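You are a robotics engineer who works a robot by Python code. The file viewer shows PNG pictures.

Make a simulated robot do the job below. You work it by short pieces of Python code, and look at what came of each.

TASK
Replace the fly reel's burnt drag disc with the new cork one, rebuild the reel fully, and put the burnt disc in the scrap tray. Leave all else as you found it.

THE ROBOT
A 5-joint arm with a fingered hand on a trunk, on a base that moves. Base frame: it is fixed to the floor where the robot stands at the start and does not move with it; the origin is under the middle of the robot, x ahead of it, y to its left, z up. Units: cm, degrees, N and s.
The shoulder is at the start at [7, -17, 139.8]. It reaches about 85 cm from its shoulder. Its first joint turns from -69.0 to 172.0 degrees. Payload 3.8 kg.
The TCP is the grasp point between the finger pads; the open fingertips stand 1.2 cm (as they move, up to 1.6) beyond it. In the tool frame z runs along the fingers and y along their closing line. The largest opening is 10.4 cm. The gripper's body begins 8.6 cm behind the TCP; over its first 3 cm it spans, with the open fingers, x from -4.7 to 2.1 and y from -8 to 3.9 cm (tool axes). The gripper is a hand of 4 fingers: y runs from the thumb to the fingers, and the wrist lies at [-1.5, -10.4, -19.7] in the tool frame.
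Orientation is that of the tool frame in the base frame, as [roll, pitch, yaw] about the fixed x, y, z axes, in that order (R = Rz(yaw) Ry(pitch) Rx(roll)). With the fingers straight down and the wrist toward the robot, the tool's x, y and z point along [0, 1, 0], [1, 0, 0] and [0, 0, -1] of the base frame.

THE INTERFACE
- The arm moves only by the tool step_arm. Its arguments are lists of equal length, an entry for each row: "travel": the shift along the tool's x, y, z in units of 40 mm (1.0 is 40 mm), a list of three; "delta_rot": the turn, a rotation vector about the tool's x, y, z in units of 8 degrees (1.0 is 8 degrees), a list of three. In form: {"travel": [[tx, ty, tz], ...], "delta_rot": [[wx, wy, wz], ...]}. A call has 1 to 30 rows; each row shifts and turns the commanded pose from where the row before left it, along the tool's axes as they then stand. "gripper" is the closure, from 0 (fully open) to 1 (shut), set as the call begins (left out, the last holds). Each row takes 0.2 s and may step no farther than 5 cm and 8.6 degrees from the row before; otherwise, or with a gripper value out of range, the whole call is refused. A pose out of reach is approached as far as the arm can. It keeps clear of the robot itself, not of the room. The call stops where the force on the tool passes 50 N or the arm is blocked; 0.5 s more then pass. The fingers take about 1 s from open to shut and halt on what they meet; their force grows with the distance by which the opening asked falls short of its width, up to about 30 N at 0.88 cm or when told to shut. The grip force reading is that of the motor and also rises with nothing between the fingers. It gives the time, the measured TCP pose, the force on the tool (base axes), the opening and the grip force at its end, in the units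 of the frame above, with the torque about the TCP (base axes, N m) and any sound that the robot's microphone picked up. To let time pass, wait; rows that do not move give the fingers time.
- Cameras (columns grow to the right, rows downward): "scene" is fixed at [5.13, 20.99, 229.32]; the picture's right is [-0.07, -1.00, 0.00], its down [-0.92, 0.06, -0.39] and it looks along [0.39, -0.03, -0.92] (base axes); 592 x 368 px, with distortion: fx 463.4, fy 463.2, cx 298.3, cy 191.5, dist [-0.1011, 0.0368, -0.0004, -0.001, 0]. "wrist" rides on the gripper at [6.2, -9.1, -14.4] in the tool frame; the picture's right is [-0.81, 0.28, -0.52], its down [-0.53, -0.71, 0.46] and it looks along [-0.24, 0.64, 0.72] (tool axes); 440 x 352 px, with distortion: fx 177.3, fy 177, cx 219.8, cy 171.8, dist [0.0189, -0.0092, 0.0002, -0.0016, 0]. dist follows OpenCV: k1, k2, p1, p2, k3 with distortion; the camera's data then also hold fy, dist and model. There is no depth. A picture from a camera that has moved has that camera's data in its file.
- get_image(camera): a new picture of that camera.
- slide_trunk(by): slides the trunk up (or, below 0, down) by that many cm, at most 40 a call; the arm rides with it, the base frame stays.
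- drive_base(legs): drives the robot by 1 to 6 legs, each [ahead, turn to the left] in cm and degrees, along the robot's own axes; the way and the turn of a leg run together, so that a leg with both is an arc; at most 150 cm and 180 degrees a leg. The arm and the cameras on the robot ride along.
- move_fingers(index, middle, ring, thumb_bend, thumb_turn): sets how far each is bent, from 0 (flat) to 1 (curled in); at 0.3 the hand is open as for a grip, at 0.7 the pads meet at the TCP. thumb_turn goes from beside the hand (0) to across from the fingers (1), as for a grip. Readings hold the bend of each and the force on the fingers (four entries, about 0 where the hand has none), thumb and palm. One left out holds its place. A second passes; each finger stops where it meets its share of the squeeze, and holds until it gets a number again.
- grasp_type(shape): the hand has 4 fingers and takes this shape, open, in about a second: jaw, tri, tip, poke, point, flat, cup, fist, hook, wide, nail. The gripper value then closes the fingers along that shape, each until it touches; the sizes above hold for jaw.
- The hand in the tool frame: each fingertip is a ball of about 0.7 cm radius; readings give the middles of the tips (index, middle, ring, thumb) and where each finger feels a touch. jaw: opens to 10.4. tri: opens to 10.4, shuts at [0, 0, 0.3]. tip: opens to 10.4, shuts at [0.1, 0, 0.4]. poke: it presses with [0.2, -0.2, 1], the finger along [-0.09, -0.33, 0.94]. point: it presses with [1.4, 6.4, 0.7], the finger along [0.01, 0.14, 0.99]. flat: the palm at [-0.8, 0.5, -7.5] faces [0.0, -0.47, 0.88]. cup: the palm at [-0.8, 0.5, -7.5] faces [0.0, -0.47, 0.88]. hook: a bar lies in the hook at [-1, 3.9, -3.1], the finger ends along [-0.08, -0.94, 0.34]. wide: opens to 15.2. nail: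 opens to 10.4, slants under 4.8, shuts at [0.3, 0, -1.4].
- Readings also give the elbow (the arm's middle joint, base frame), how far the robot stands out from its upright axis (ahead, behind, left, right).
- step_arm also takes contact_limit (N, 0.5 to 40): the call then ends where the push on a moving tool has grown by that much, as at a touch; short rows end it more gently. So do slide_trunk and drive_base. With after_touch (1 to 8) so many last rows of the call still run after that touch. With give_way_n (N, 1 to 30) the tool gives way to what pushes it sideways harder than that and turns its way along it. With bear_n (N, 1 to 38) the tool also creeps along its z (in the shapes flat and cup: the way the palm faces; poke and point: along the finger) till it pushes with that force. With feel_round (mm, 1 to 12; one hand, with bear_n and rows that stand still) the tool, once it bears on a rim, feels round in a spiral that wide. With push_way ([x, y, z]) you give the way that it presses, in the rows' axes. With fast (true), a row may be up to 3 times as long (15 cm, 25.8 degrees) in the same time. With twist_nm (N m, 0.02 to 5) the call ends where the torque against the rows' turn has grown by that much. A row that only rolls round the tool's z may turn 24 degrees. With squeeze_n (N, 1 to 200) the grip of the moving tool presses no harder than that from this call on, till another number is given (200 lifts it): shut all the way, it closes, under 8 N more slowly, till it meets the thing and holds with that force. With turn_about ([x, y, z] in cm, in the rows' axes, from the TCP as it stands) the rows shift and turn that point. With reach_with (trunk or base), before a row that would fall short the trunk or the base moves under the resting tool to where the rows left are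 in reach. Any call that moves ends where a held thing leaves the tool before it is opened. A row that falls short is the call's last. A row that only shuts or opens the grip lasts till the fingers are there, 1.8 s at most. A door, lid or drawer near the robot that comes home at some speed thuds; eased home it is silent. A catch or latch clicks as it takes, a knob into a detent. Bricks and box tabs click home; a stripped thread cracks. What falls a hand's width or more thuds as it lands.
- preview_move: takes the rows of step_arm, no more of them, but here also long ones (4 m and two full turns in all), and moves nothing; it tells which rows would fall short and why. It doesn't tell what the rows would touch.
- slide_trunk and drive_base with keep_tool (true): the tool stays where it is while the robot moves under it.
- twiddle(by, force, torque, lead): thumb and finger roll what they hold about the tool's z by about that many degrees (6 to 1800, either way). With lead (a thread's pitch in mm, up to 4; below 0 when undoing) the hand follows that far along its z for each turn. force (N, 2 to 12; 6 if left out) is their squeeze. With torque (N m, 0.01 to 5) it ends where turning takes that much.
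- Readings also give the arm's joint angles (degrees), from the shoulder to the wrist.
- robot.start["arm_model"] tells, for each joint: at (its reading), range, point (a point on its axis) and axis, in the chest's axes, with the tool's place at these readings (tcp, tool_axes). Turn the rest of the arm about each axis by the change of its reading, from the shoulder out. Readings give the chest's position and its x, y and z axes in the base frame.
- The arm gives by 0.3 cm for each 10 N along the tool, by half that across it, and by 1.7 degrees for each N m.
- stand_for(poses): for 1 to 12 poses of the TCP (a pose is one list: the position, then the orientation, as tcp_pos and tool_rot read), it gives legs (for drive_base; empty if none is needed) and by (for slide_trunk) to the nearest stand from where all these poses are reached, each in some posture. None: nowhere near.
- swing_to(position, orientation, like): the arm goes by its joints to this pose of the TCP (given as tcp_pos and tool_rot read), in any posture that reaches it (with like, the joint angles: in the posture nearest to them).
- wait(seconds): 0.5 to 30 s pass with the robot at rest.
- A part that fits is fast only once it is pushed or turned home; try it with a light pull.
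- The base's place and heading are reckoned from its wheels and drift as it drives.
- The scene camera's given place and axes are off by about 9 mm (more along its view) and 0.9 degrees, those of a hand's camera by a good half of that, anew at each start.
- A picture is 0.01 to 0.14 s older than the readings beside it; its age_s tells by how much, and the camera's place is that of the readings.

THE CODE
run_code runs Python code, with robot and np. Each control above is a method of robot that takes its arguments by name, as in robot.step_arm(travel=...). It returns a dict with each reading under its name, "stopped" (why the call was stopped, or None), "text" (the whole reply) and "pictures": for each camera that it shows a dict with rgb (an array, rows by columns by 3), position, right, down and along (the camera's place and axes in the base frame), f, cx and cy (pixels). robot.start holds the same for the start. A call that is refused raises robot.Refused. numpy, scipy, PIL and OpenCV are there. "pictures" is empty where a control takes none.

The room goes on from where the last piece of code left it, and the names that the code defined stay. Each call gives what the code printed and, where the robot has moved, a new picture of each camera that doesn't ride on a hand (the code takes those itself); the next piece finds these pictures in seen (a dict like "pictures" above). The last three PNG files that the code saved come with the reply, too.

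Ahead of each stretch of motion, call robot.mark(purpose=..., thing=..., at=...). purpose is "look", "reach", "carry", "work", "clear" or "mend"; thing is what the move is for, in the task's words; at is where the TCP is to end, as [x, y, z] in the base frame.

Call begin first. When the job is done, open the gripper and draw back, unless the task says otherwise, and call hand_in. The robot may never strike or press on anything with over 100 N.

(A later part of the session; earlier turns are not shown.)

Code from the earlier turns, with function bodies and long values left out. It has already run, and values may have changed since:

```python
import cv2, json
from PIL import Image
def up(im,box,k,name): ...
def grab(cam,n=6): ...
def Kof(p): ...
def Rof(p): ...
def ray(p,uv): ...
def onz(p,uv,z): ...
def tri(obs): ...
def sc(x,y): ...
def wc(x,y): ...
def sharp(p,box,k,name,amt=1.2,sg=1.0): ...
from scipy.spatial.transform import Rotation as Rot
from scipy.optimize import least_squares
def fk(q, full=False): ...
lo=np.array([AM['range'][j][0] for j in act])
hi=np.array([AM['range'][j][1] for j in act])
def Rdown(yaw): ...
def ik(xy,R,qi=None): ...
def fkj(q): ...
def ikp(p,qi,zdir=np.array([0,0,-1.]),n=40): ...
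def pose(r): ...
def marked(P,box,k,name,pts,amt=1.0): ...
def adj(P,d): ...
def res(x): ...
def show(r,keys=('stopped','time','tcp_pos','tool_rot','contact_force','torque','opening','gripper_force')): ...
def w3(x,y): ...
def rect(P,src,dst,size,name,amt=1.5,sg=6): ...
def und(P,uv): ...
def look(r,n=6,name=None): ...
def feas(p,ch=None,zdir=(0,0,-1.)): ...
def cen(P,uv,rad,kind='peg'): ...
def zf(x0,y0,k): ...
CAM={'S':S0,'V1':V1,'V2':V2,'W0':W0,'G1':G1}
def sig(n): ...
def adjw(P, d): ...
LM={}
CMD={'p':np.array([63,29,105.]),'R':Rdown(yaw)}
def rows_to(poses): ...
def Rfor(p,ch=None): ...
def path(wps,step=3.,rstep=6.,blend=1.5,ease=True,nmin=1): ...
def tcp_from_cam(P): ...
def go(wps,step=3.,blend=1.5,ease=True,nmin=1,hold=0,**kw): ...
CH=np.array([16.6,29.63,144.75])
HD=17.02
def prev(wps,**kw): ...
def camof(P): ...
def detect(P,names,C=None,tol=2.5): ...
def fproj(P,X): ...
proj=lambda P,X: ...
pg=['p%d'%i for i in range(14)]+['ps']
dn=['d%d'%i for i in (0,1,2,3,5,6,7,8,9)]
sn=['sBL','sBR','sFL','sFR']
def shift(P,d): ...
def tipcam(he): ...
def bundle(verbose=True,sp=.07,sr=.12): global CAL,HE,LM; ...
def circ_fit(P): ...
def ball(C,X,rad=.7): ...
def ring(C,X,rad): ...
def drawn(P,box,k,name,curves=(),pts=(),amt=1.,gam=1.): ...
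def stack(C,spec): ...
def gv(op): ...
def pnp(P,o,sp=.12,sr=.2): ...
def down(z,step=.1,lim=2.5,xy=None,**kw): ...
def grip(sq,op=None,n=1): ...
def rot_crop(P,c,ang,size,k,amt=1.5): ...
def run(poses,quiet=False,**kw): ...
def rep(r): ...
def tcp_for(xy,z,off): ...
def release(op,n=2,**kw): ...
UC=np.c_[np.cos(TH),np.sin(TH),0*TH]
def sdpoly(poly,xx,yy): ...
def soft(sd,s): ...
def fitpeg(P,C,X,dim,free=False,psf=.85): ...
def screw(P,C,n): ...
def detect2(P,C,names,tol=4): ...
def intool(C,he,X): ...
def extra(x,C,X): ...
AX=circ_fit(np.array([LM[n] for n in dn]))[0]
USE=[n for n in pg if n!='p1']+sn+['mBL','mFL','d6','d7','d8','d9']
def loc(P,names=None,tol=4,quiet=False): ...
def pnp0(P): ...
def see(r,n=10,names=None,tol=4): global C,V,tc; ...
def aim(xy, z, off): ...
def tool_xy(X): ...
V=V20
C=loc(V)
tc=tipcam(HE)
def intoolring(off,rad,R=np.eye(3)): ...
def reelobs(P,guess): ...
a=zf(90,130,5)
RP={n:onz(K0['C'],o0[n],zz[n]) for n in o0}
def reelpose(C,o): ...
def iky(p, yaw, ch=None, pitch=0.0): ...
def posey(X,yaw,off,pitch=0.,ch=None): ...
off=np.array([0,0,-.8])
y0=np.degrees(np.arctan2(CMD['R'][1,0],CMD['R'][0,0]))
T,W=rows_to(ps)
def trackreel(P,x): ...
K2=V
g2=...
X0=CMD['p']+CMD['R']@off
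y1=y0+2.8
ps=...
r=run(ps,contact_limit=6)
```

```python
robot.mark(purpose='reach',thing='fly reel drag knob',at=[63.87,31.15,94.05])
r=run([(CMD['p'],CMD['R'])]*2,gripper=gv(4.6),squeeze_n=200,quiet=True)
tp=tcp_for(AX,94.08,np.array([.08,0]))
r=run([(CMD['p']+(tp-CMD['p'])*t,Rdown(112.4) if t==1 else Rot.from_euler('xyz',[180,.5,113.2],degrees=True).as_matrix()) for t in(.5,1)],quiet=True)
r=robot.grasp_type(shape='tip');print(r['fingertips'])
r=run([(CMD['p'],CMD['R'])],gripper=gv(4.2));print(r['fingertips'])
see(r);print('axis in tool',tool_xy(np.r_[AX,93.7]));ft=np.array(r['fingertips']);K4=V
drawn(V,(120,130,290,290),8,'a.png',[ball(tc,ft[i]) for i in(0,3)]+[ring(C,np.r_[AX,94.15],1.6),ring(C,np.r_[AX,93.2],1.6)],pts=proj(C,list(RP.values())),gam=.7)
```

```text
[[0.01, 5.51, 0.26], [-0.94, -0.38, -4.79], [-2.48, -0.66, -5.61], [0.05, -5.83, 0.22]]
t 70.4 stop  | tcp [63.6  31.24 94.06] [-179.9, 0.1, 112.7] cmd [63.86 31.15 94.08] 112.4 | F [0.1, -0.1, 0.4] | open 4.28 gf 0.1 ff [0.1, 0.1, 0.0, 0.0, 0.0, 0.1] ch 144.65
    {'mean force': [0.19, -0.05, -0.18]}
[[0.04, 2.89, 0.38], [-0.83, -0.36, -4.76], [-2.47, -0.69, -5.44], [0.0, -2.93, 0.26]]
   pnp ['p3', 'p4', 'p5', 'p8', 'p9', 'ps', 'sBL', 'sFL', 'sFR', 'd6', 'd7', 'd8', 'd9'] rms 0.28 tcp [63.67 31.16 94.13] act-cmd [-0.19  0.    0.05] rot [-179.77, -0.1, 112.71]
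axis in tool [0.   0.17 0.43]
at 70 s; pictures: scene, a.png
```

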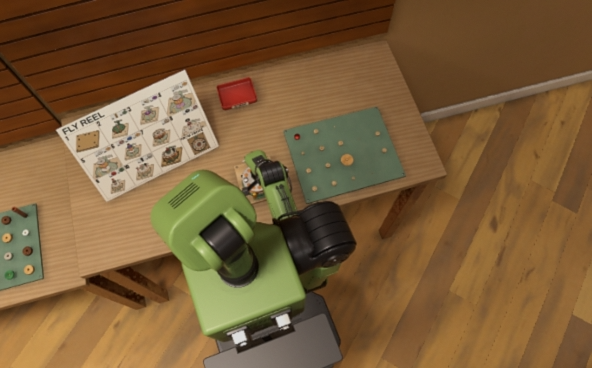

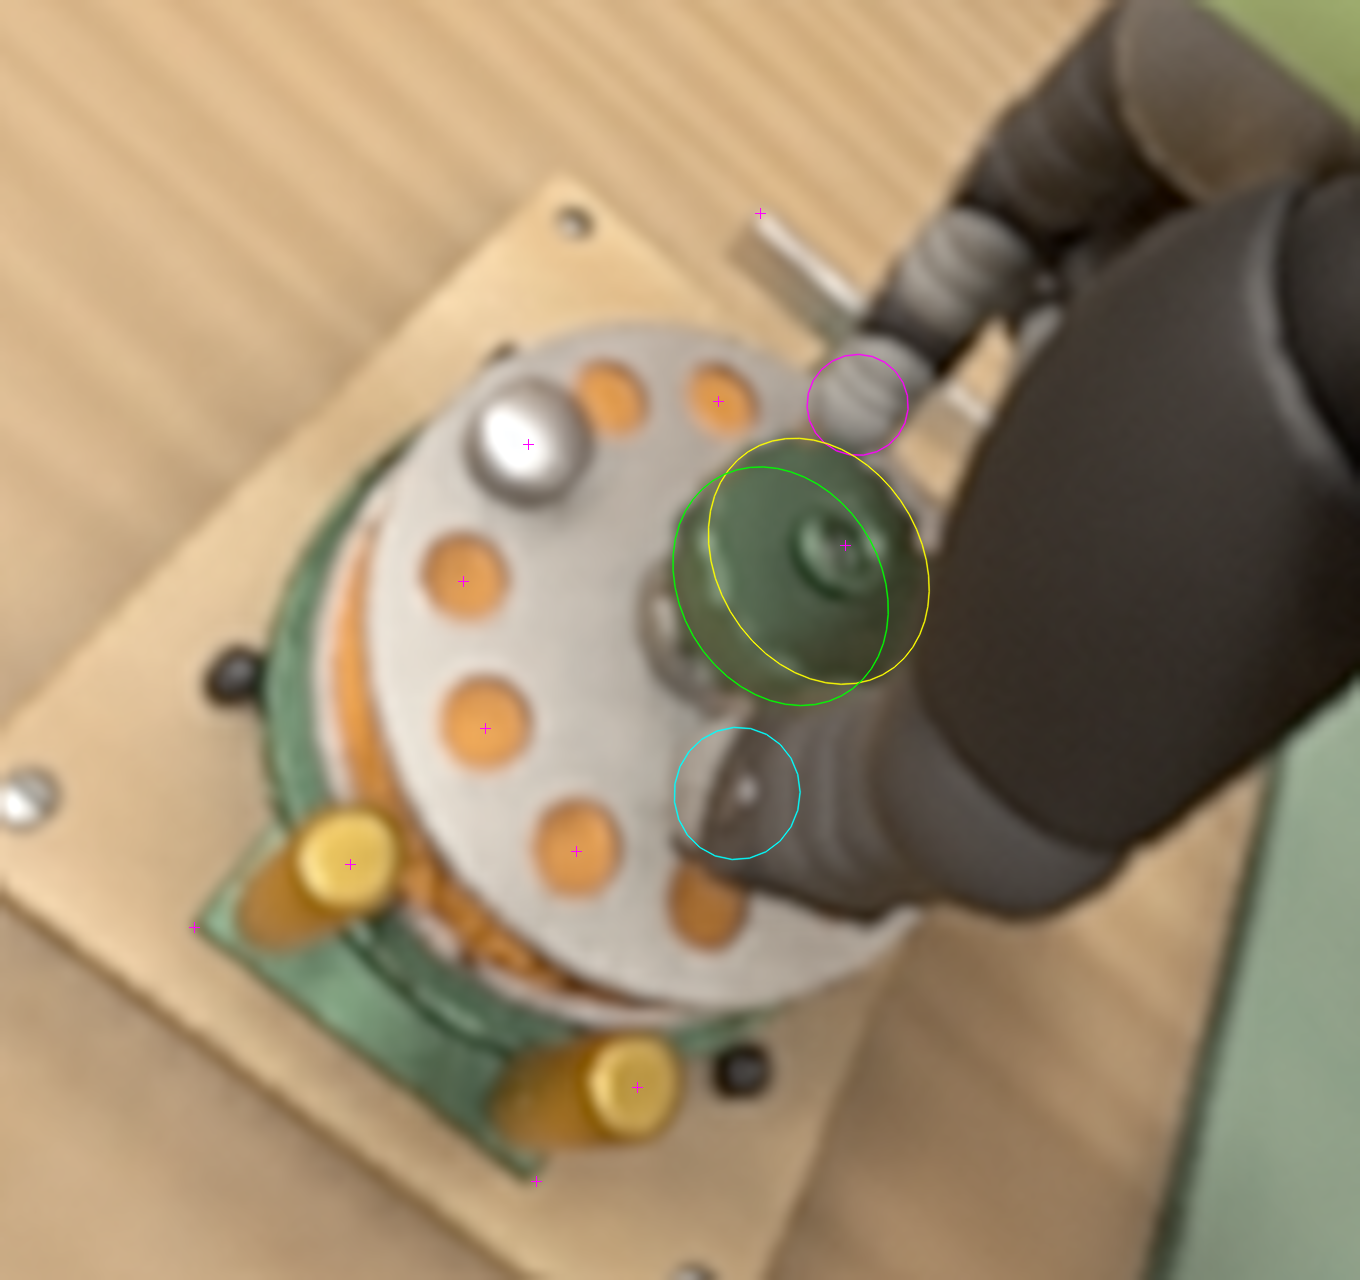

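```python
robot.mark(purpose='work',thing='fly reel drag knob',at=list(CMD['p']))
r=robot.twiddle(by=-180,force=8);print(r['text'])
see(r,names=[n for n in USE if n[0]!='d']);ft=np.array(r['fingertips']);K5=V
drawn(V,(120,130,290,290),8,'a.png',[ball(tc,ft[i]) for i in(0,3)]+[ring(C,np.r_[AX,94.15],1.6),ring(C,np.r_[AX,93.2],1.6)],pts=proj(C,list(RP.values())),gam=.7)
```

```text
time: 89.2
tcp_pos: [63.65, 31.23, 94.06]
tool_rot: [-179.8, 0.0, 112.6]
contact_force: [-1.6, -0.2, -0.5]
mean force: [0.18, -0.14, 0.26]
torque: [0.01, 0.01, 0.0]
opening: 3.92
gripper_force: 0.2
shape: tip
bend: [0.54, 0.95, 0.98, 0.56, 1.0]
finger forces: [0.0, 0.1, 0.1, 0.1, 0.1, 0.0]
fingertips: [[-0.02, 2.68, 0.42], [-0.82, -0.43, -4.94], [-2.53, -0.61, -5.92], [0.0, -2.58, 0.25]]
joint angles: [-5.0, -4.5, 0.0, 107.3, 0.0, -65.7, -7.5]
elbow: [27.41, 18.35, 110.44]
trunk travel left (down, up): [-90.0, 4.0]
robot x, y, heading: [16.22, 30.02, 17.2]
stands out: [50.5, 27.2, 30.9, 30.9]
chest position: [16.56, 29.59, 144.65]
chest axes: [[0.9566, 0.2913, 0.0], [-0.2913, 0.9566, 0.0001], [0.0001, -0.0001, 1.0]]
fingers rolled: -179.0
strokes: 8
   pnp ['p3', 'p4', 'p5', 'p8', 'p9', 'ps', 'sBL', 'sFL', 'sFR'] rms 0.06 tcp [63.68 31.16 94.11] act-cmd [-0.18  0.01  0.03] rot [-179.91, -0.05, 112.58]
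at 89 s; pictures: scene, a.png
```

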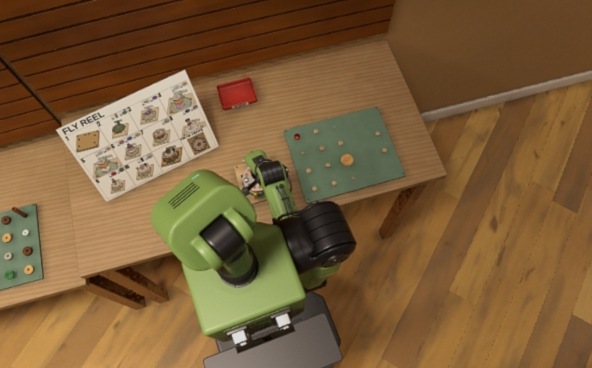

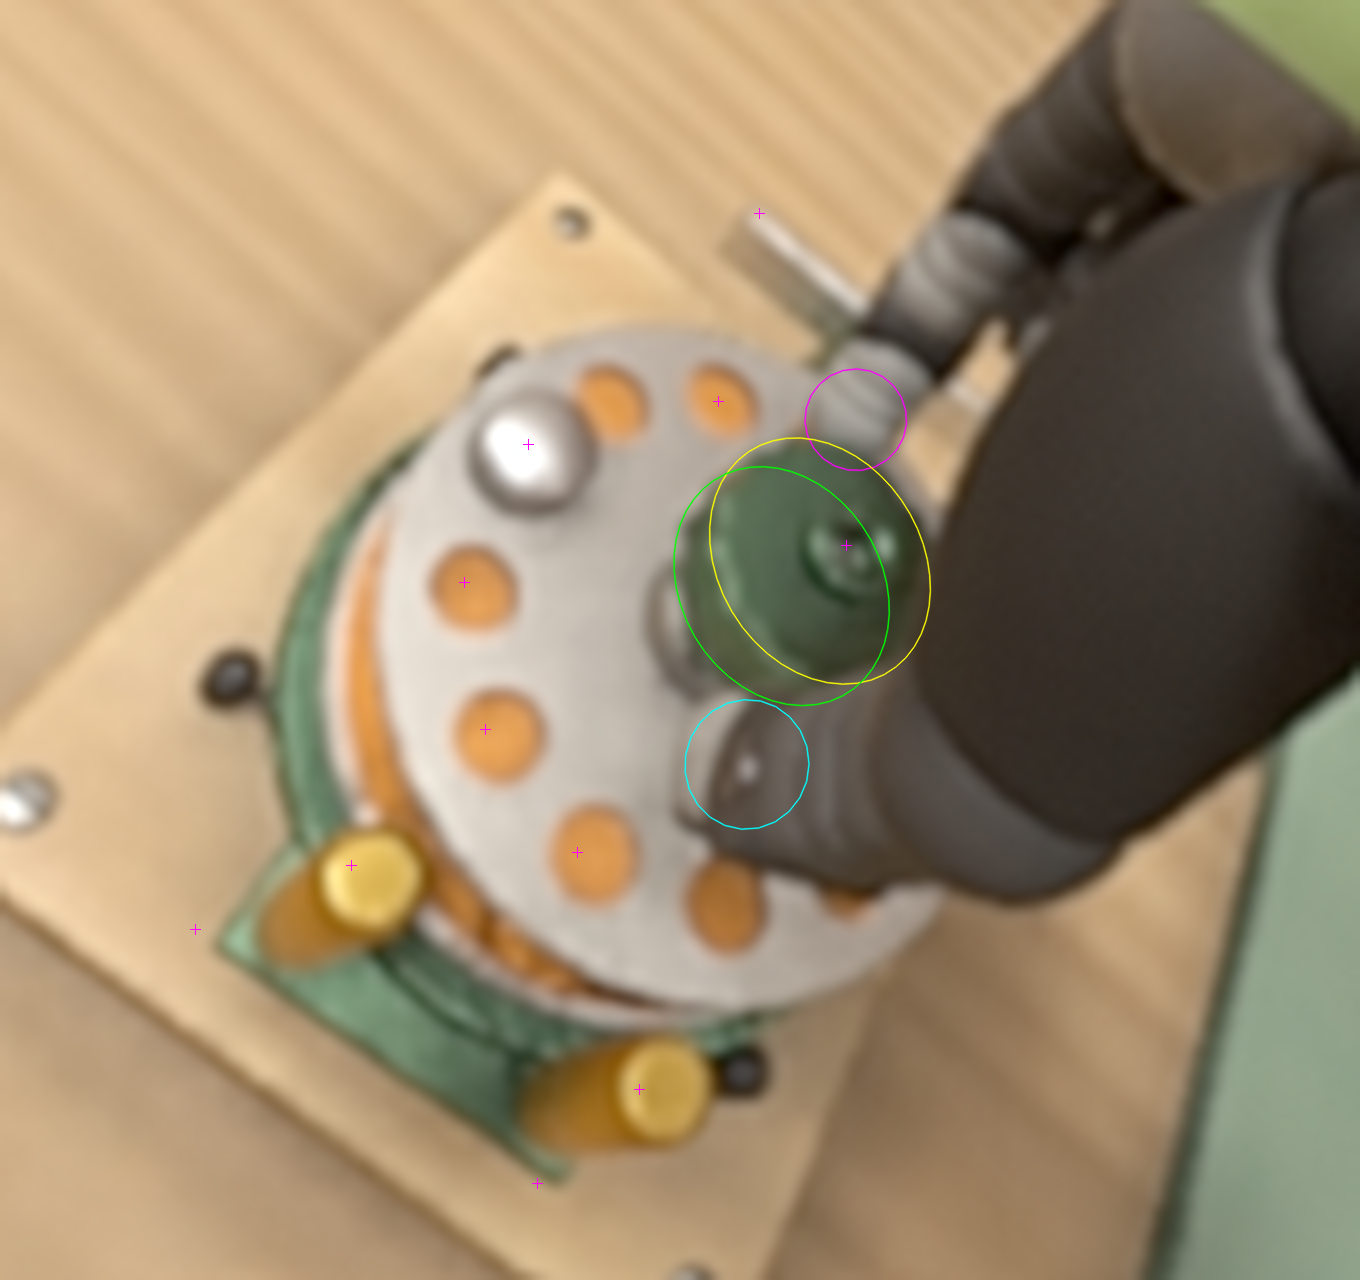

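```python
a=zf(120,130,8)
def gg(pts):
    ks=['d9','d8','d7','d1','brL','brR','cw','fc1','fc2','foot'];return {k:(a(*p),{'d9':8,'d8':8.5,'d7':8.5,'d1':6.5}.get(k,0),'orange' if k[0]=='d' else None) for k,p in zip(ks,pts)}
x4=reelpose(K4['C'],reelobs(K4,gg([(466,576),(486,722),(577,847),(722,400),(347,859),(633,1085),(527,440),(193,925),(530,1180),(762,215)])))
x5=reelpose(K5['C'],reelobs(K5,gg([(473,587),(500,735),(594,855),(722,402),(371,879),(665,1090),(533,452),(216,944),(560,1183),(753,213)])))
ims=[]
for P,x in((K4,x4),(K5,x5)):
    P['rgbf']=(P['rgbf']+grab('wrist',30)['rgbf']*3)/4 if P is K5 else P['rgbf']
    ax=AX+x[:2]
    ims.append(np.vstack([drawn(P,(195,178,245,224),15,None,[ring(P['C'],np.r_[ax,94.15],1.6),ring(P['C'],np.r_[ax,93.2],1.6),ring(P['C'],np.r_[ax,94.5],.55)],gam=.55,amt=1.5),drawn(P,(195,178,245,224),15,None,gam=.55,amt=1.5)]))
Image.fromarray(np.hstack(ims)).save('a.png')
```

```text
reel base shift [-0.01  0.01 -0.01] rotvec [ 0.   0.1 -0.4] rms 0.14 sd [0.03 0.02 0.05 0.34 0.25 0.15]
reel base shift [ 0.13 -0.14 -0.07] rotvec [-0.5 -0.   1.6] rms 0.16 sd [0.03 0.02 0.05 0.34 0.26 0.15]
at 89 s; pictures: a.png
```

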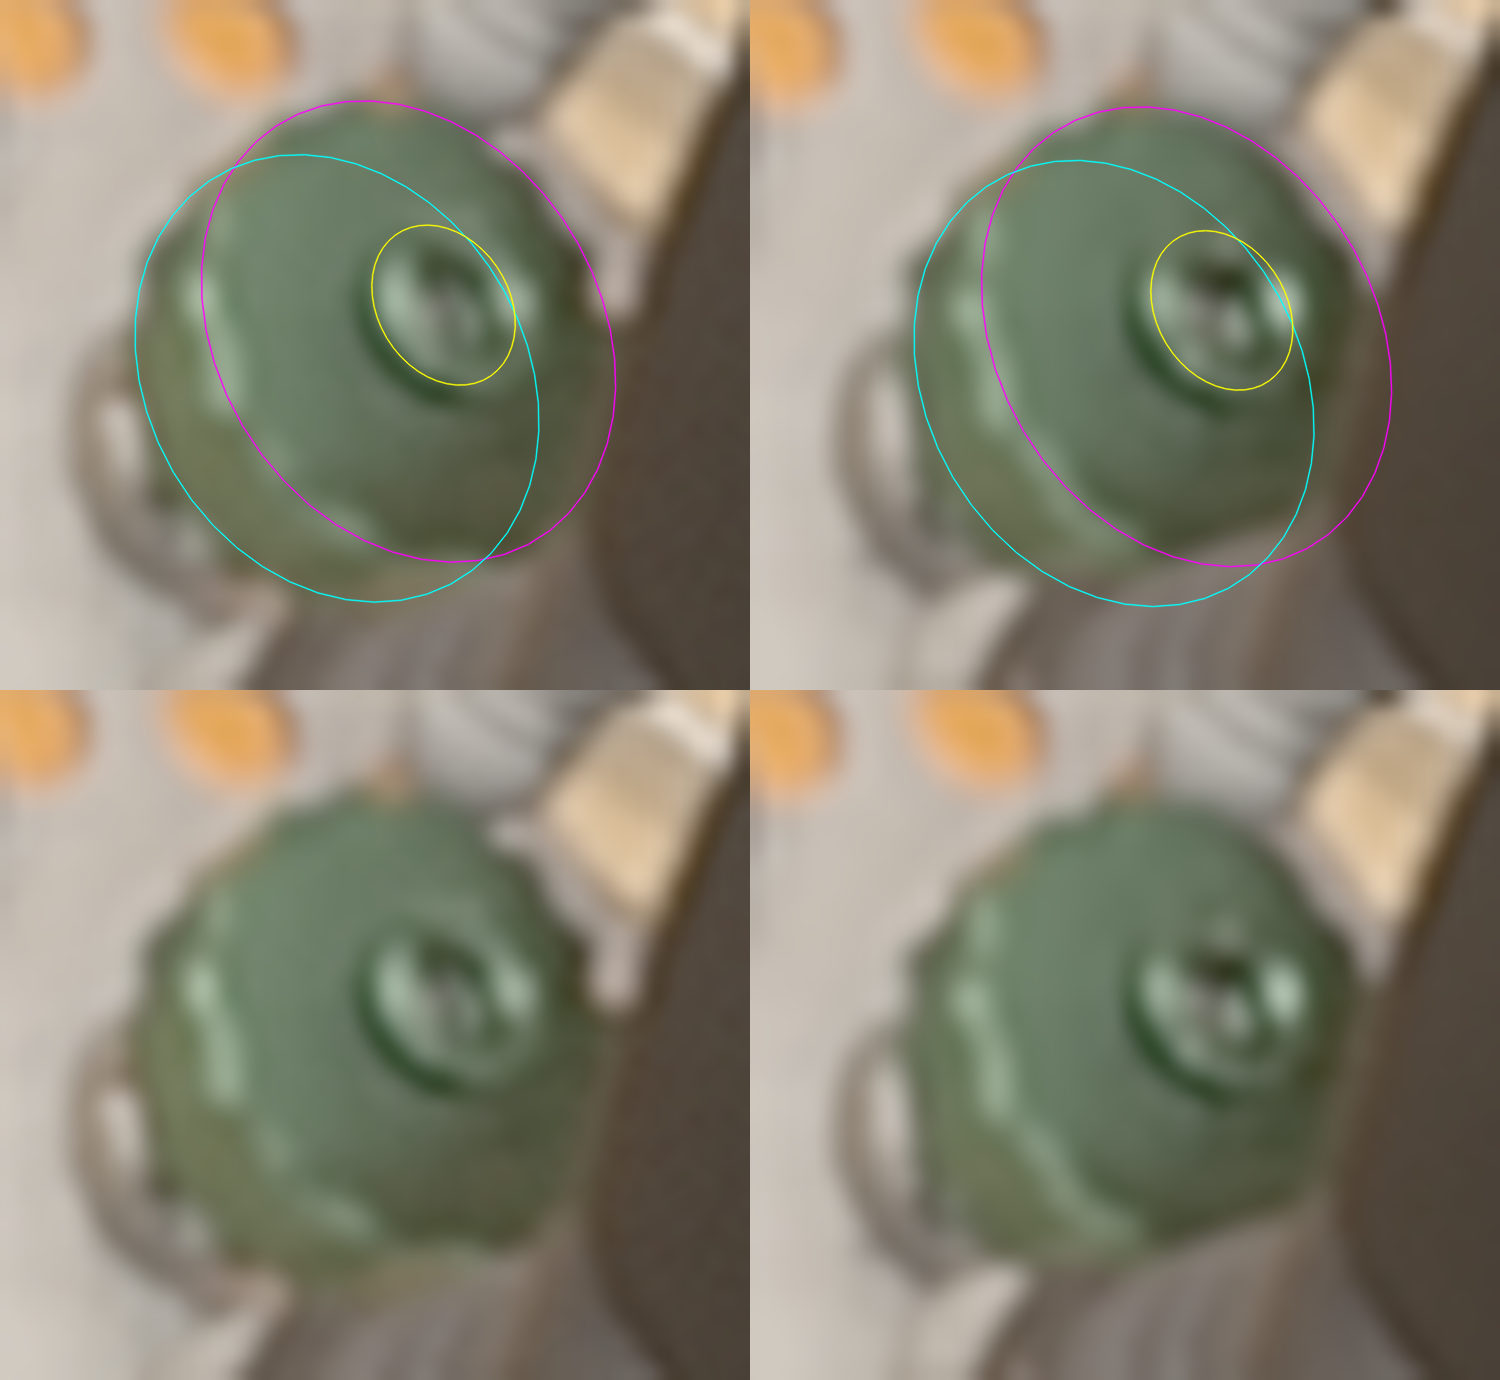

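```python
AX2=AX+x5[:2]*.8
tp=tcp_for(AX2,94.05,np.array([.03,0]))+[.08,0,0]
r=run([(tp,Rfor(tp))],gripper=1.,squeeze_n=12);print(r['fingertips'])
r=run([(tp+[0,0,z],Rfor(tp+[0,0,z])) for z in(.1,.2,.3,.4,.4,.4,.4)]);print(r['fingertips'])
see(r,names=[n for n in USE if n[0]!='d']);ft=np.array(r['fingertips']);K6=V
drawn(V,(120,130,290,290),8,'a.png',[ring(C,np.r_[AX2,94.15],1.6),ring(C,np.r_[AX2,93.2],1.6)],pts=proj(C,list(RP.values())),gam=.7)
```

```text
t 89.8 stop  | tcp [63.7  31.11 94.14] [-179.8, 0.0, 112.6] cmd [64.02 31.09 94.05] 112.1 | F [-1.6, -0.1, -0.3] | open 3.29 gf 11.8 ff [2.1, 0.0, 0.0, 0.0, 2.7, 0.1] ch 144.65
    {'touch': [[-0.09, 1.81, 0.38], None, None, [0.18, -1.68, 0.3]]}
[[-0.02, 2.29, 0.3], [-0.73, -0.43, -4.83], [-2.54, -0.7, -5.62], [0.02, -2.32, 0.28]]
t 91.5 stop  | tcp [63.94 31.31 94.34] [-179.8, 0.0, 112.6] cmd [64.02 31.09 94.45] 112.1 | F [0.3, 0.0, -3.7] | open 2.97 gf 11.8 ff [9.9, 0.0, 0.0, 0.0, 10.0, 0.0] ch 144.72
    {'mean force': [0.23, -0.14, -4.46], 'touch': [[0.01, 1.74, 0.4], None, None, [0.19, -1.65, 0.28]]}
[[-0.02, 2.09, 0.36], [-0.81, -0.33, -5.8], [-2.49, -0.5, -6.56], [0.14, -2.05, 0.3]]
   pnp ['p3', 'p4', 'p5', 'p8', 'p9', 'ps', 'sBL', 'sFL', 'sFR'] rms 0.05 tcp [63.89 31.25 94.37] act-cmd [-0.14  0.16 -0.08] rot [-179.87, -0.12, 112.61]
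at 91 s; pictures: scene, a.png
```

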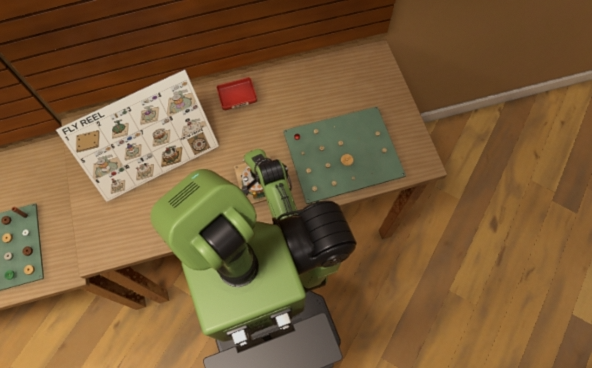

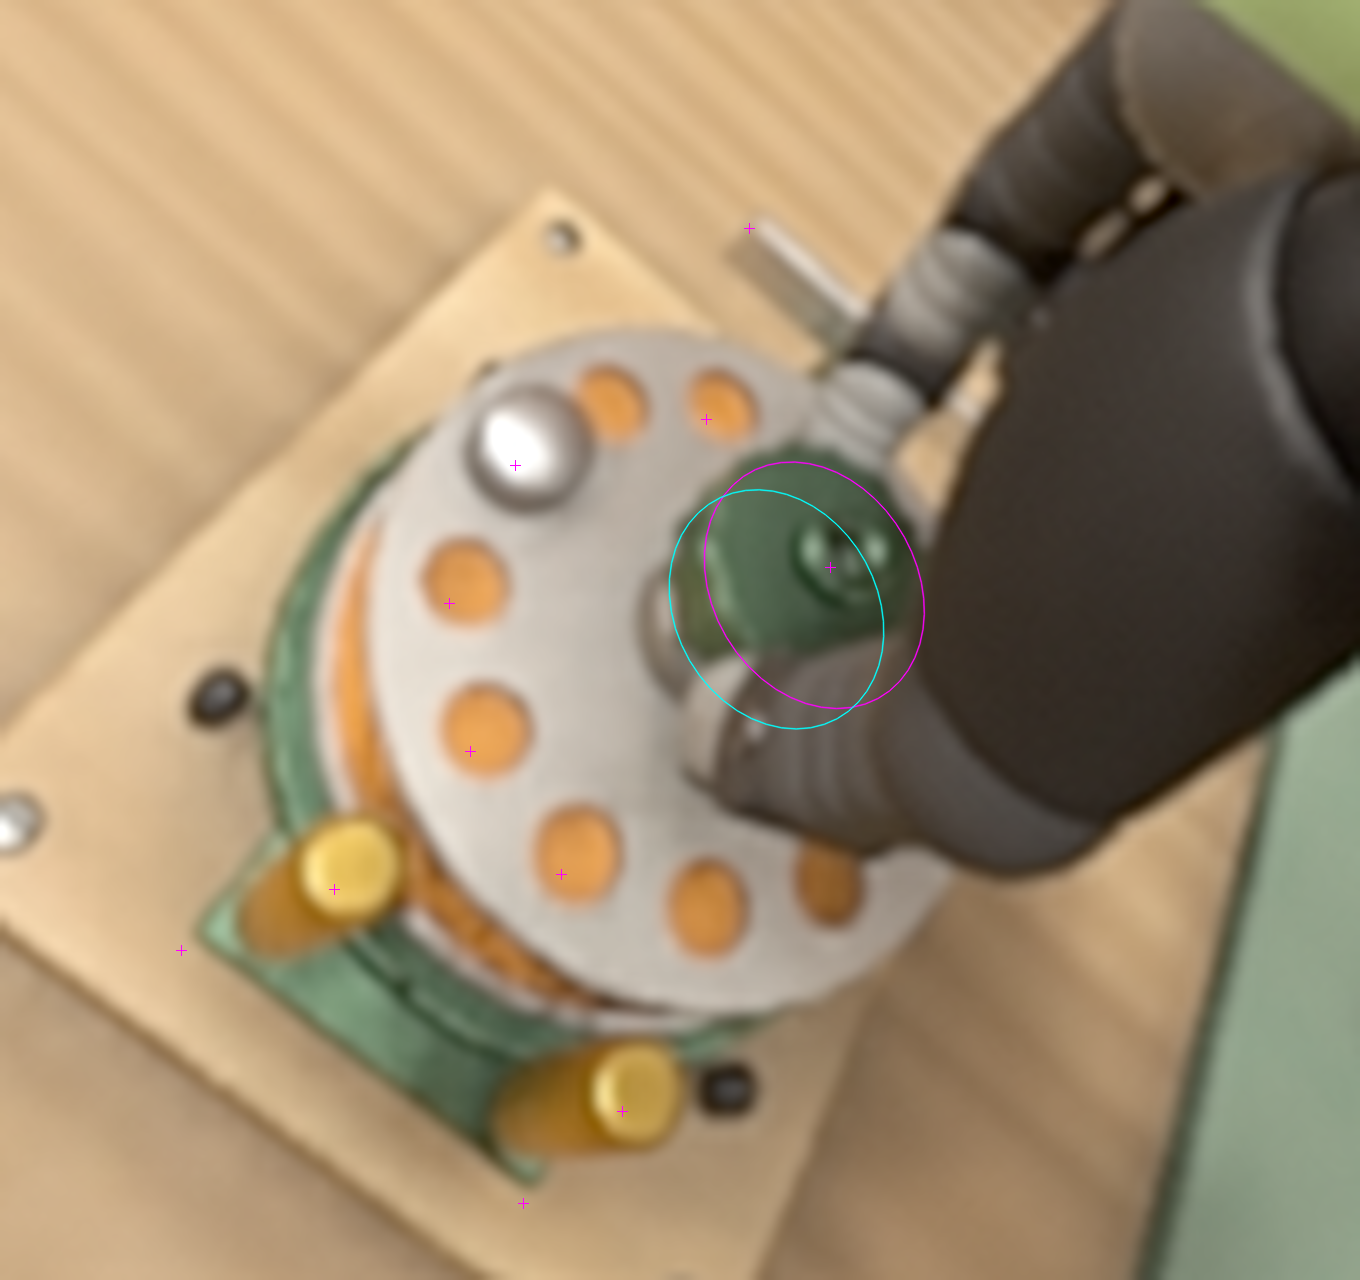

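```python
r=run([(tp+[0,0,z],Rfor(tp+[0,0,z])) for z in(.2,0,0)])
see(r,names=[n for n in USE if n[0]!='d'],n=20);K7=V
r=robot.twiddle(by=-18,force=12,torque=.1);print(r['text'])
see(r,names=[n for n in USE if n[0]!='d'],n=20);K8=V
Image.fromarray(np.vstack([np.hstack([drawn(P,(195,178,245,224),14,None,gam=.55,amt=1.5) for P in(K7,K8)]),np.hstack([drawn(P,(130,160,270,290),5,None,pts=proj(P['C'],list(RP.values())),gam=.8) for P in(K7,K8)])])).save('a.png')
```

```text
t 92.1 stop  | tcp [63.98 31.33 94.11] [-179.8, 0.1, 112.6] cmd [64.02 31.09 94.05] 112.1 | F [0.0, -0.1, -0.9] | open 3.0 gf 12.2 ff [10.5, 0.1, 0.0, 0.0, 10.3, 0.0] ch 144.71
    {'touch': [[-0.04, 1.79, 0.41], None, None, [0.25, -1.57, 0.29]]}
   pnp ['p3', 'p4', 'p5', 'p8', 'p9', 'ps', 'sBL', 'sFL', 'sFR'] rms 0.06 tcp [63.93 31.2  94.12] act-cmd [-0.09  0.11  0.07] rot [-179.91, -0.02, 112.53]
time: 95.2
tcp_pos: [64.02, 31.29, 94.13]
tool_rot: [-179.8, -0.1, 112.4]
contact_force: [0.3, -0.4, 0.3]
torque: [0.01, 0.03, -0.02]
opening: 3.88
gripper_force: 0.1
shape: tip
bend: [0.55, 0.95, 0.98, 0.57, 1.0]
finger forces: [0.0, 0.0, 0.1, 0.1, 0.1, 0.1]
fingertips: [[0.33, 2.59, 0.38], [-0.82, -0.35, -5.14], [-2.52, -0.55, -5.83], [-0.07, -2.57, 0.3]]
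joint angles: [-4.6, -4.4, 0.0, 106.9, 0.0, -65.7, -7.3]
elbow: [27.56, 17.94, 110.68]
trunk travel left (down, up): [-90.0, 4.0]
robot x, y, heading: [16.22, 30.02, 17.2]
stands out: [50.8, 27.2, 30.9, 30.9]
chest position: [16.51, 29.72, 144.7]
chest axes: [[0.9566, 0.2914, 0.0], [-0.2914, 0.9566, 0.0001], [0.0001, -0.0001, 1.0]]
fingers rolled: -11.0
strokes: 1
stopped: the twist at the wrist rose to the torque asked for
   pnp ['p3', 'p4', 'p5', 'p8', 'p9', 'ps', 'sBL', 'sFL', 'sFR'] rms 0.05 tcp [63.95 31.2  94.12] act-cmd [-0.07  0.11  0.07] rot [-179.91, -0.12, 112.41]
at 95 s; pictures: scene, a.png
```

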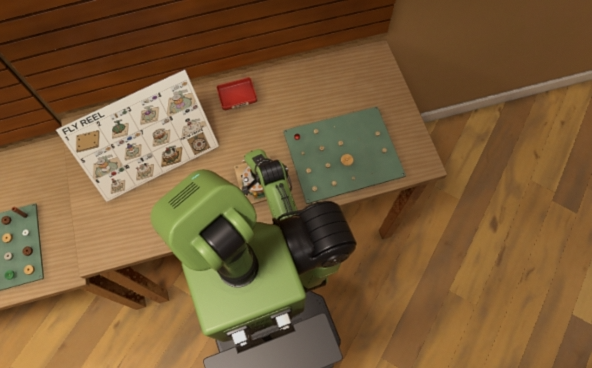

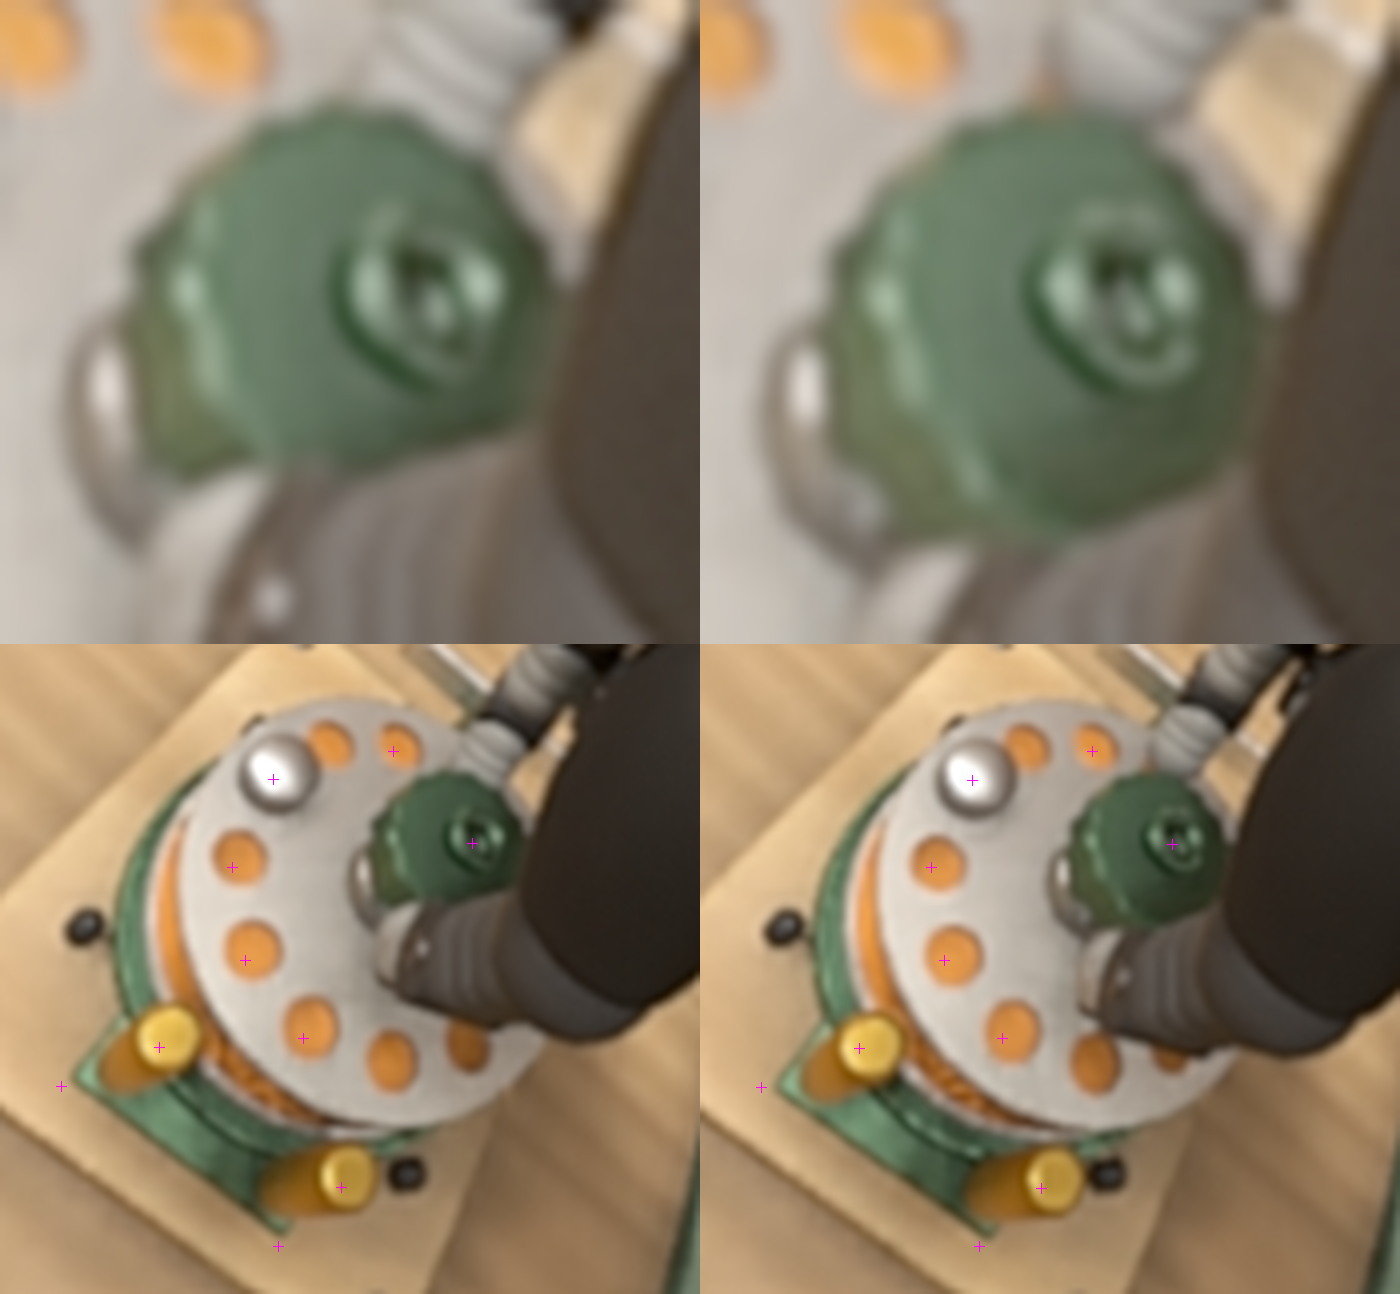

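```python
def planemap(P,H,size):
    xx,yy=np.meshgrid(np.arange(size[0]),np.arange(size[1]))
    n=cv2.perspectiveTransform(np.stack([xx,yy],-1).reshape(1,-1,2).astype(float),H)[0]
    Q=dict(P);Q['position']=np.zeros(3);Q['right'],Q['down'],Q['along']=np.eye(3)
    return fproj(Q,np.c_[n,np.ones(len(n))]).reshape(size[1],size[0],2).astype(np.float32)
# sheet corners (BL,BR,TR,TL) from the calibrated pictures
BR=LM['shBR'];BL=tri([(CAL['S'],(107,201.5)),(CAL['V4'],w3(82,76)),(CAL['G1'],w3(283,274))])[0]
TR=tri([(CAL['S'],(185,69.5)),(CAL['V4'],w3(908,102)),(CAL['V2'],w3(783,22))])[0];print(BL,BR,TR,np.linalg.norm(BR-BL),np.linalg.norm(TR-BR))
ex=(BR-BL)/np.linalg.norm(BR-BL);ey=TR-BR;ey-=ex*(ey@ex);ey/=np.linalg.norm(ey)
def sheetmap(Cm,x0,x1,y0,y1,k):
    xs,ys=np.meshgrid(np.arange(x0,x1,1/k),np.arange(y1,y0,-1/k))
    return proj(Cm,BL+xs.reshape(-1,1)*ex+ys.reshape(-1,1)*ey).reshape(xs.shape+(2,)).astype(np.float32)
ims=[]
for v in('G1','V4','V3','V2'):
    m=sheetmap(CAL[v],1,12,0,10,60);c=cv2.remap(CAM[v]['rgbf'],m[...,0],m[...,1],cv2.INTER_LANCZOS4)
    ims.append(np.clip(c+2*(c-cv2.GaussianBlur(c,(0,0),13)),0,255).astype(np.uint8))
Image.fromarray(np.vstack([np.hstack(ims[:2]),np.hstack(ims[2:])])).save('a.png')
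from scipy.signal import fftconvolve
def rl(f,s,n):
    f=np.maximum(f,1);u=f.copy()
    for i in range(n):u=u*cv2.GaussianBlur(f/np.maximum(cv2.GaussianBlur(u,(0,0),s),1),(0,0),s)
    return u
ims=[]
for v in('G1','V4'):
    f=cv2.resize(CAM[v]['rgbf'],None,fx=3,fy=3,interpolation=cv2.INTER_LANCZOS4);u=290-rl(290-f,3*.95,60)
    m=sheetmap(CAL[v],1,42,0,19,42);ims.append(np.clip(cv2.remap(u,m[...,0]*3+1,m[...,1]*3+1,cv2.INTER_CUBIC),0,255).astype(np.uint8))
Image.fromarray(np.vstack(ims)).save('b.png')
```

```text
[60.85573199 82.01480782 86.60640876] [78.68202382 44.11016594 86.51079945] [ 92.01691431  50.35260873 112.65311739] 41.8873214442403 30.00346952852608
at 95 s; pictures: a.png, b.png
```

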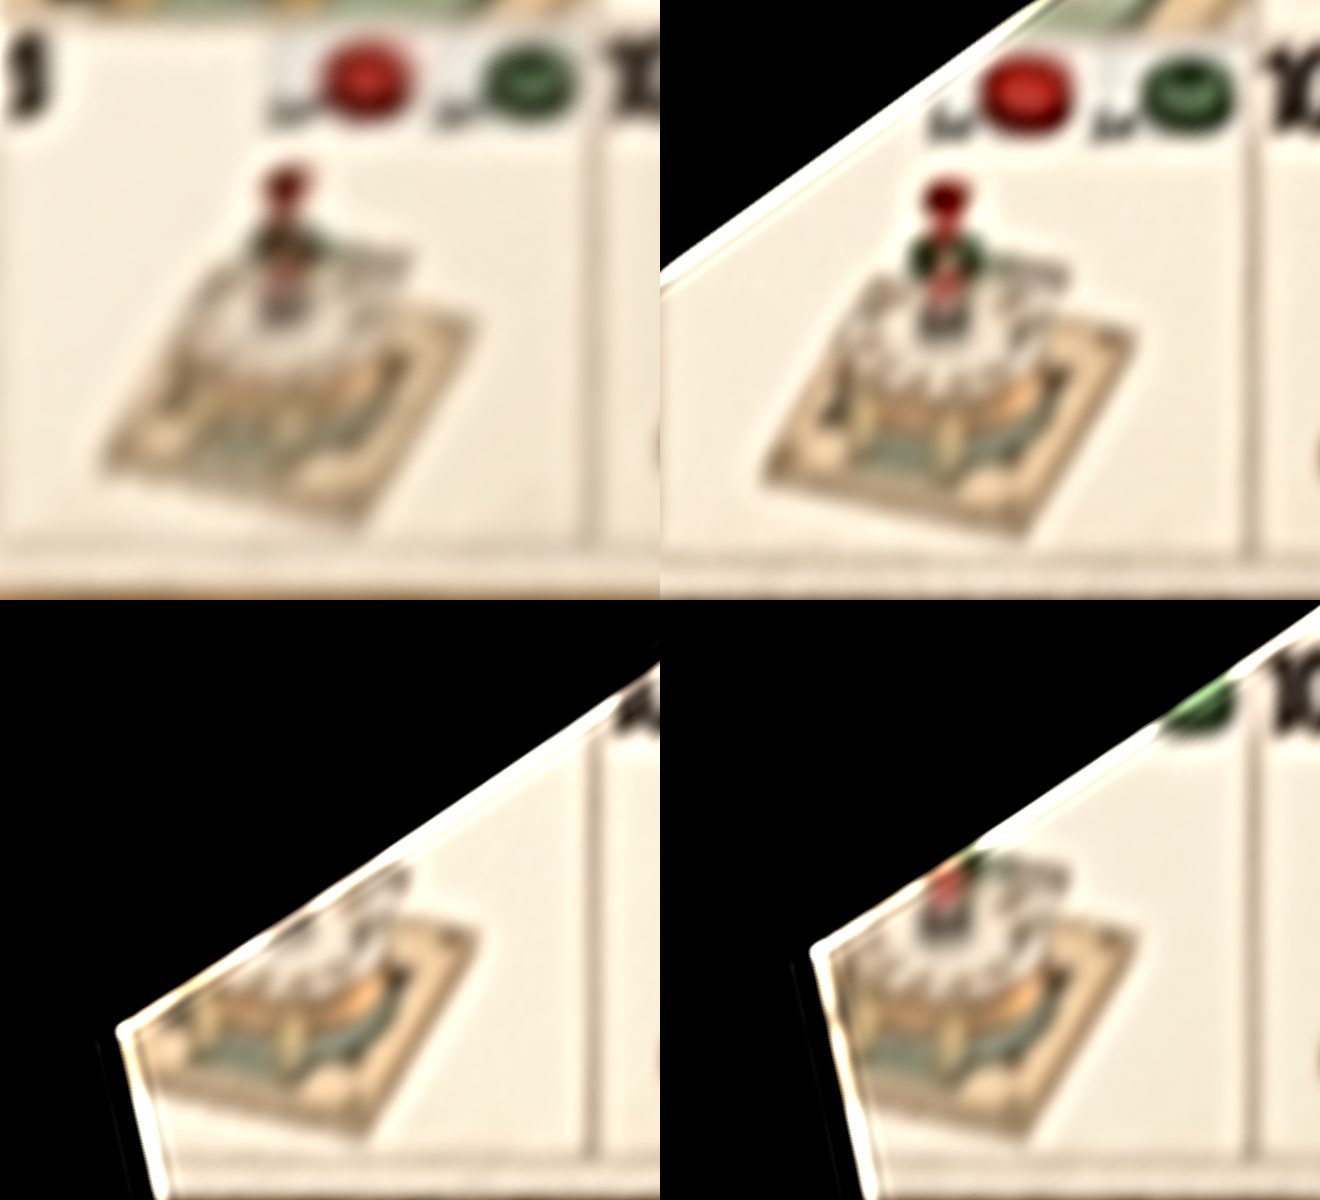

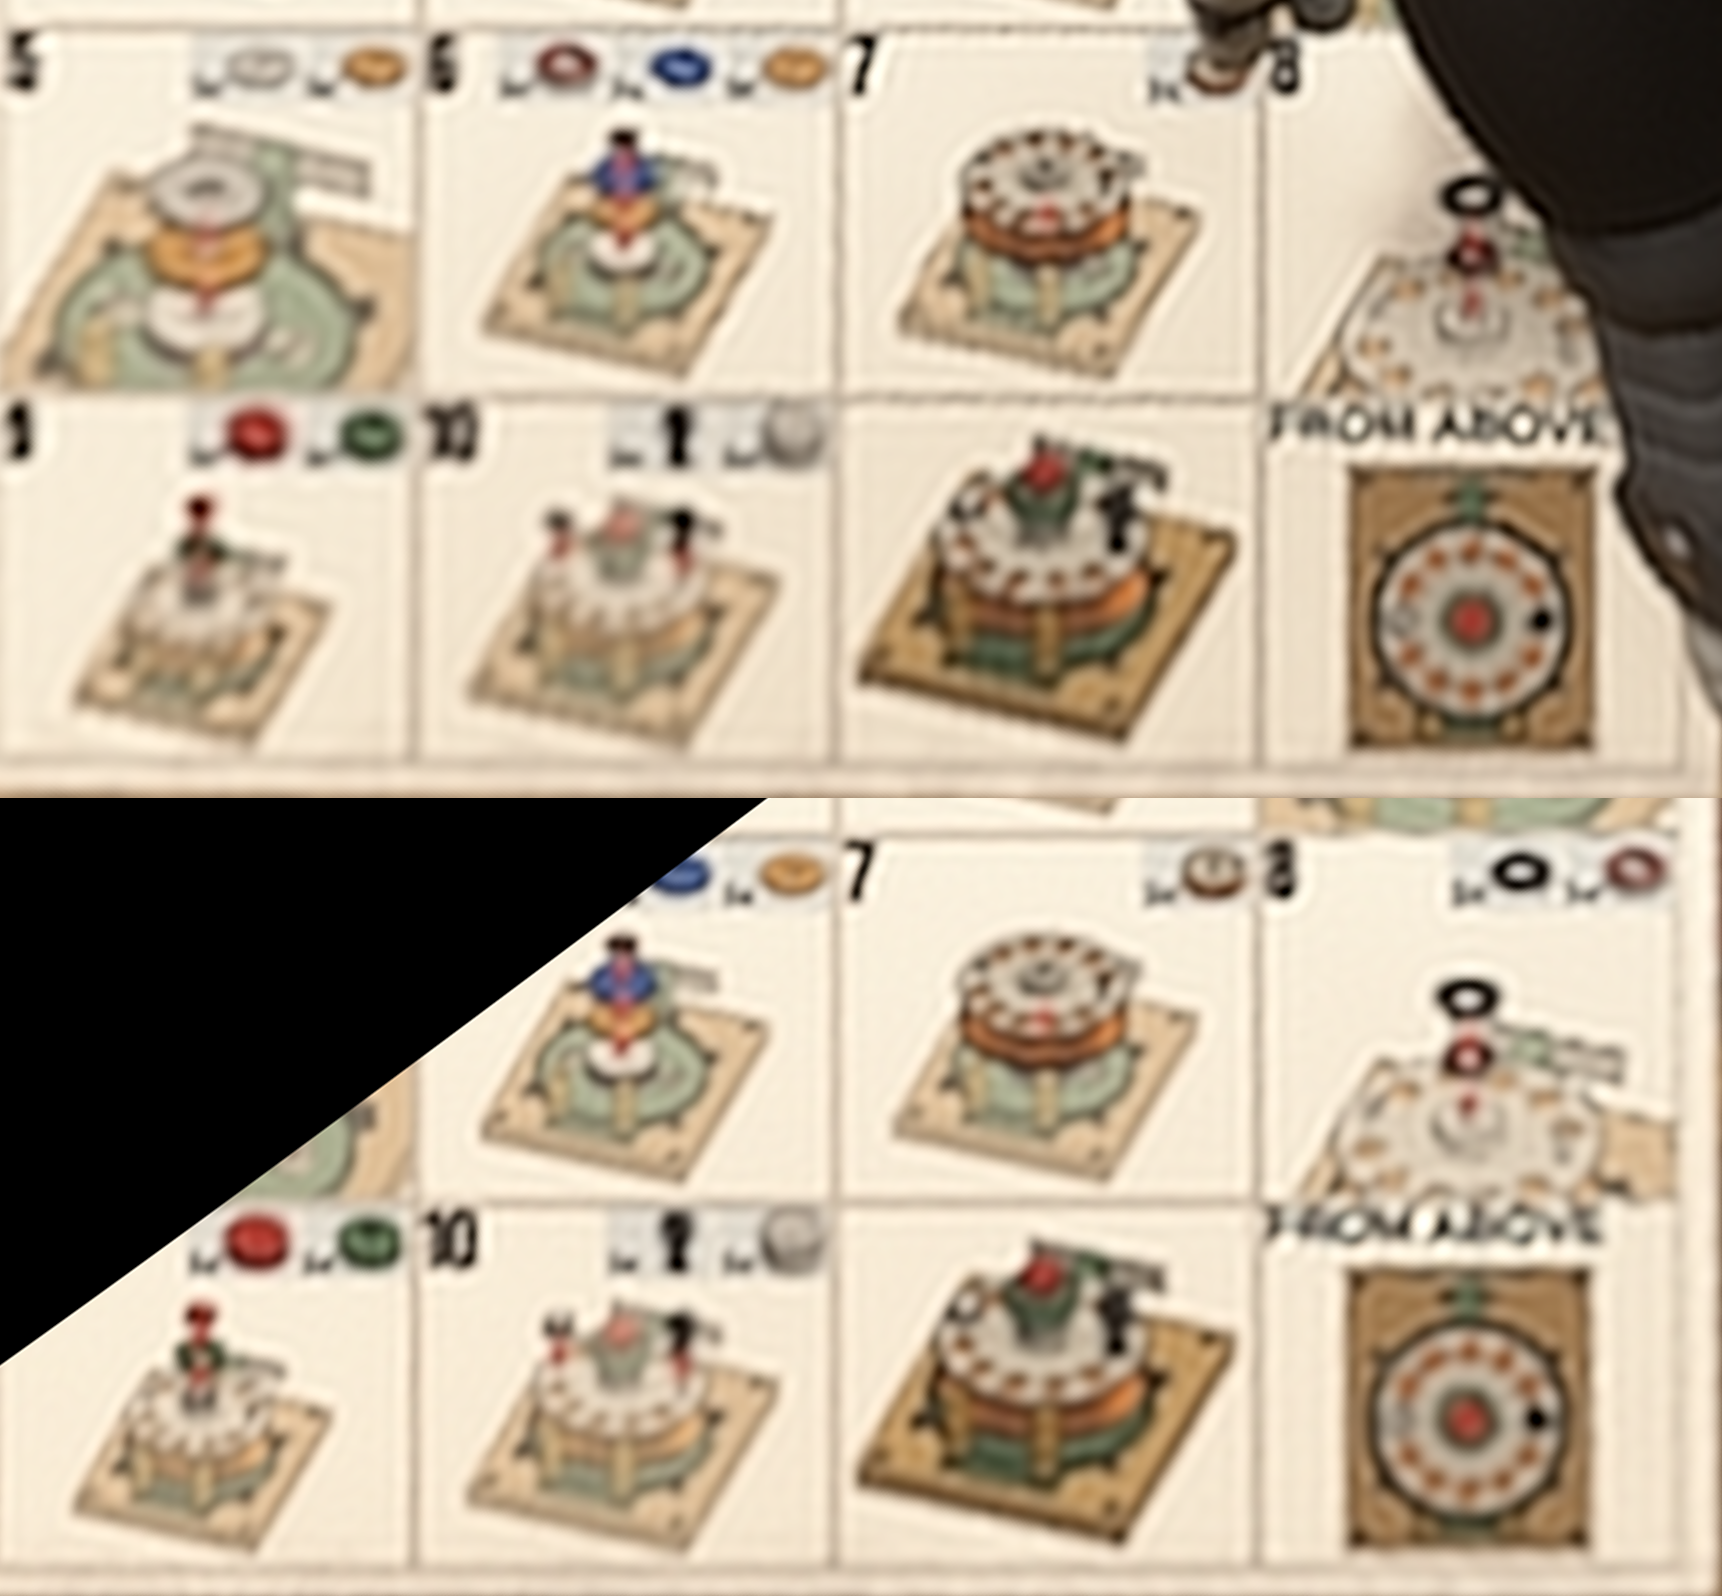

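```python
AX0=np.array([63.83,31.23]);DOT0={n:LM[n].copy() for n in dn}
USE=[n for n in pg if n!='p1']+sn+['mBL','mFL']
def reelnow(P,names=('d1','d6','d7','d8','d9'),x0=(0,0,0),free=False):
    Cm=P['C'];x=np.r_[x0,0.]
    def X(x): return {n:Rot.from_euler('z',x[2],degrees=True).apply(DOT0[n]-np.r_[AX0,0])+np.r_[AX0+x[:2],x[3]] for n in names}
    for it in range(2):
        o={}
        for n,p in X(x).items():
            uv=proj(Cm,p)[0];o[n]=cen(P,uv,np.linalg.norm(proj(Cm,p+.55*UC)-uv,axis=1).max()+1.2,'orange')
        f=least_squares(lambda x:np.r_[(proj(Cm,list(X(x).values()))-np.array(list(o.values()))).ravel(),x[3]*(0 if free else 100)],x,loss='soft_l1',f_scale=.3);x=f.x
    print('   spool axis',(AX0+x[:2]).round(2),'turn %.1f'%x[2],'dz %.2f'%x[3],'res',np.abs(f.fun).max().round(2));return x
x=reelnow(K8);AX=AX0+x[:2]
HDL=Rot.from_euler('z',x[2],degrees=True).apply(LM['hd']-np.r_[AX0,0])+np.r_[AX,0]
tp=tcp_for(AX,92.4,np.array([.3,-.05]))
robot.mark(purpose='reach',thing='fly reel drag knob',at=list(tp))
r=robot.grasp_type(shape='nail')
r=go([np.r_[tp[:2],93.9],tp],step=.4,gripper=gv(4.3),squeeze_n=200,blend=.2)
see(r);x=reelnow(V,('d1','d7','d8','d9'));print('axis',tool_xy(np.r_[AX0+x[:2],93.7]),'handle',tool_xy(HDL),r['fingertips']);ft=np.array(r['fingertips'])
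drawn(V,(160,130,290,260),9,'a.png',[ball(tc,ft[i]) for i in(0,3)]+[ring(C,np.r_[AX,94.15],1.6),ring(C,np.r_[AX,93.2],1.6)],gam=.7)
```

```text
spool axis [63.98 31.23] turn 0.9 dz -0.00 res 0.14
t 97.6 stop  | tcp [63.99 31.06 92.3 ] [-179.7, -0.1, 111.9] cmd [64.14 30.97 92.4 ] 111.6 | F [0.8, 0.2, -0.2] | open 4.3 gf 0.1 ff [0.0, 0.0, 0.0, 0.0, 0.1, 0.1] ch 144.7
   pnp ['p3', 'p4', 'p5', 'p8', 'p9', 'ps', 'sBL', 'sFL', 'sFR'] rms 0.06 tcp [64.04 31.04 92.49] act-cmd [-0.1   0.07  0.09] rot [-179.91, -0.08, 111.88]
   spool axis [63.99 31.23] turn 0.8 dz -0.00 res 0.17
axis [ 0.19  0.02 -1.21] handle [-3.4  -0.52 -1.49] [[0.1, 2.73, -1.38], [-0.88, -0.42, -4.76], [-2.47, -0.66, -5.48], [0.1, -2.98, -1.49]]
at 98 s; pictures: scene, a.png
```

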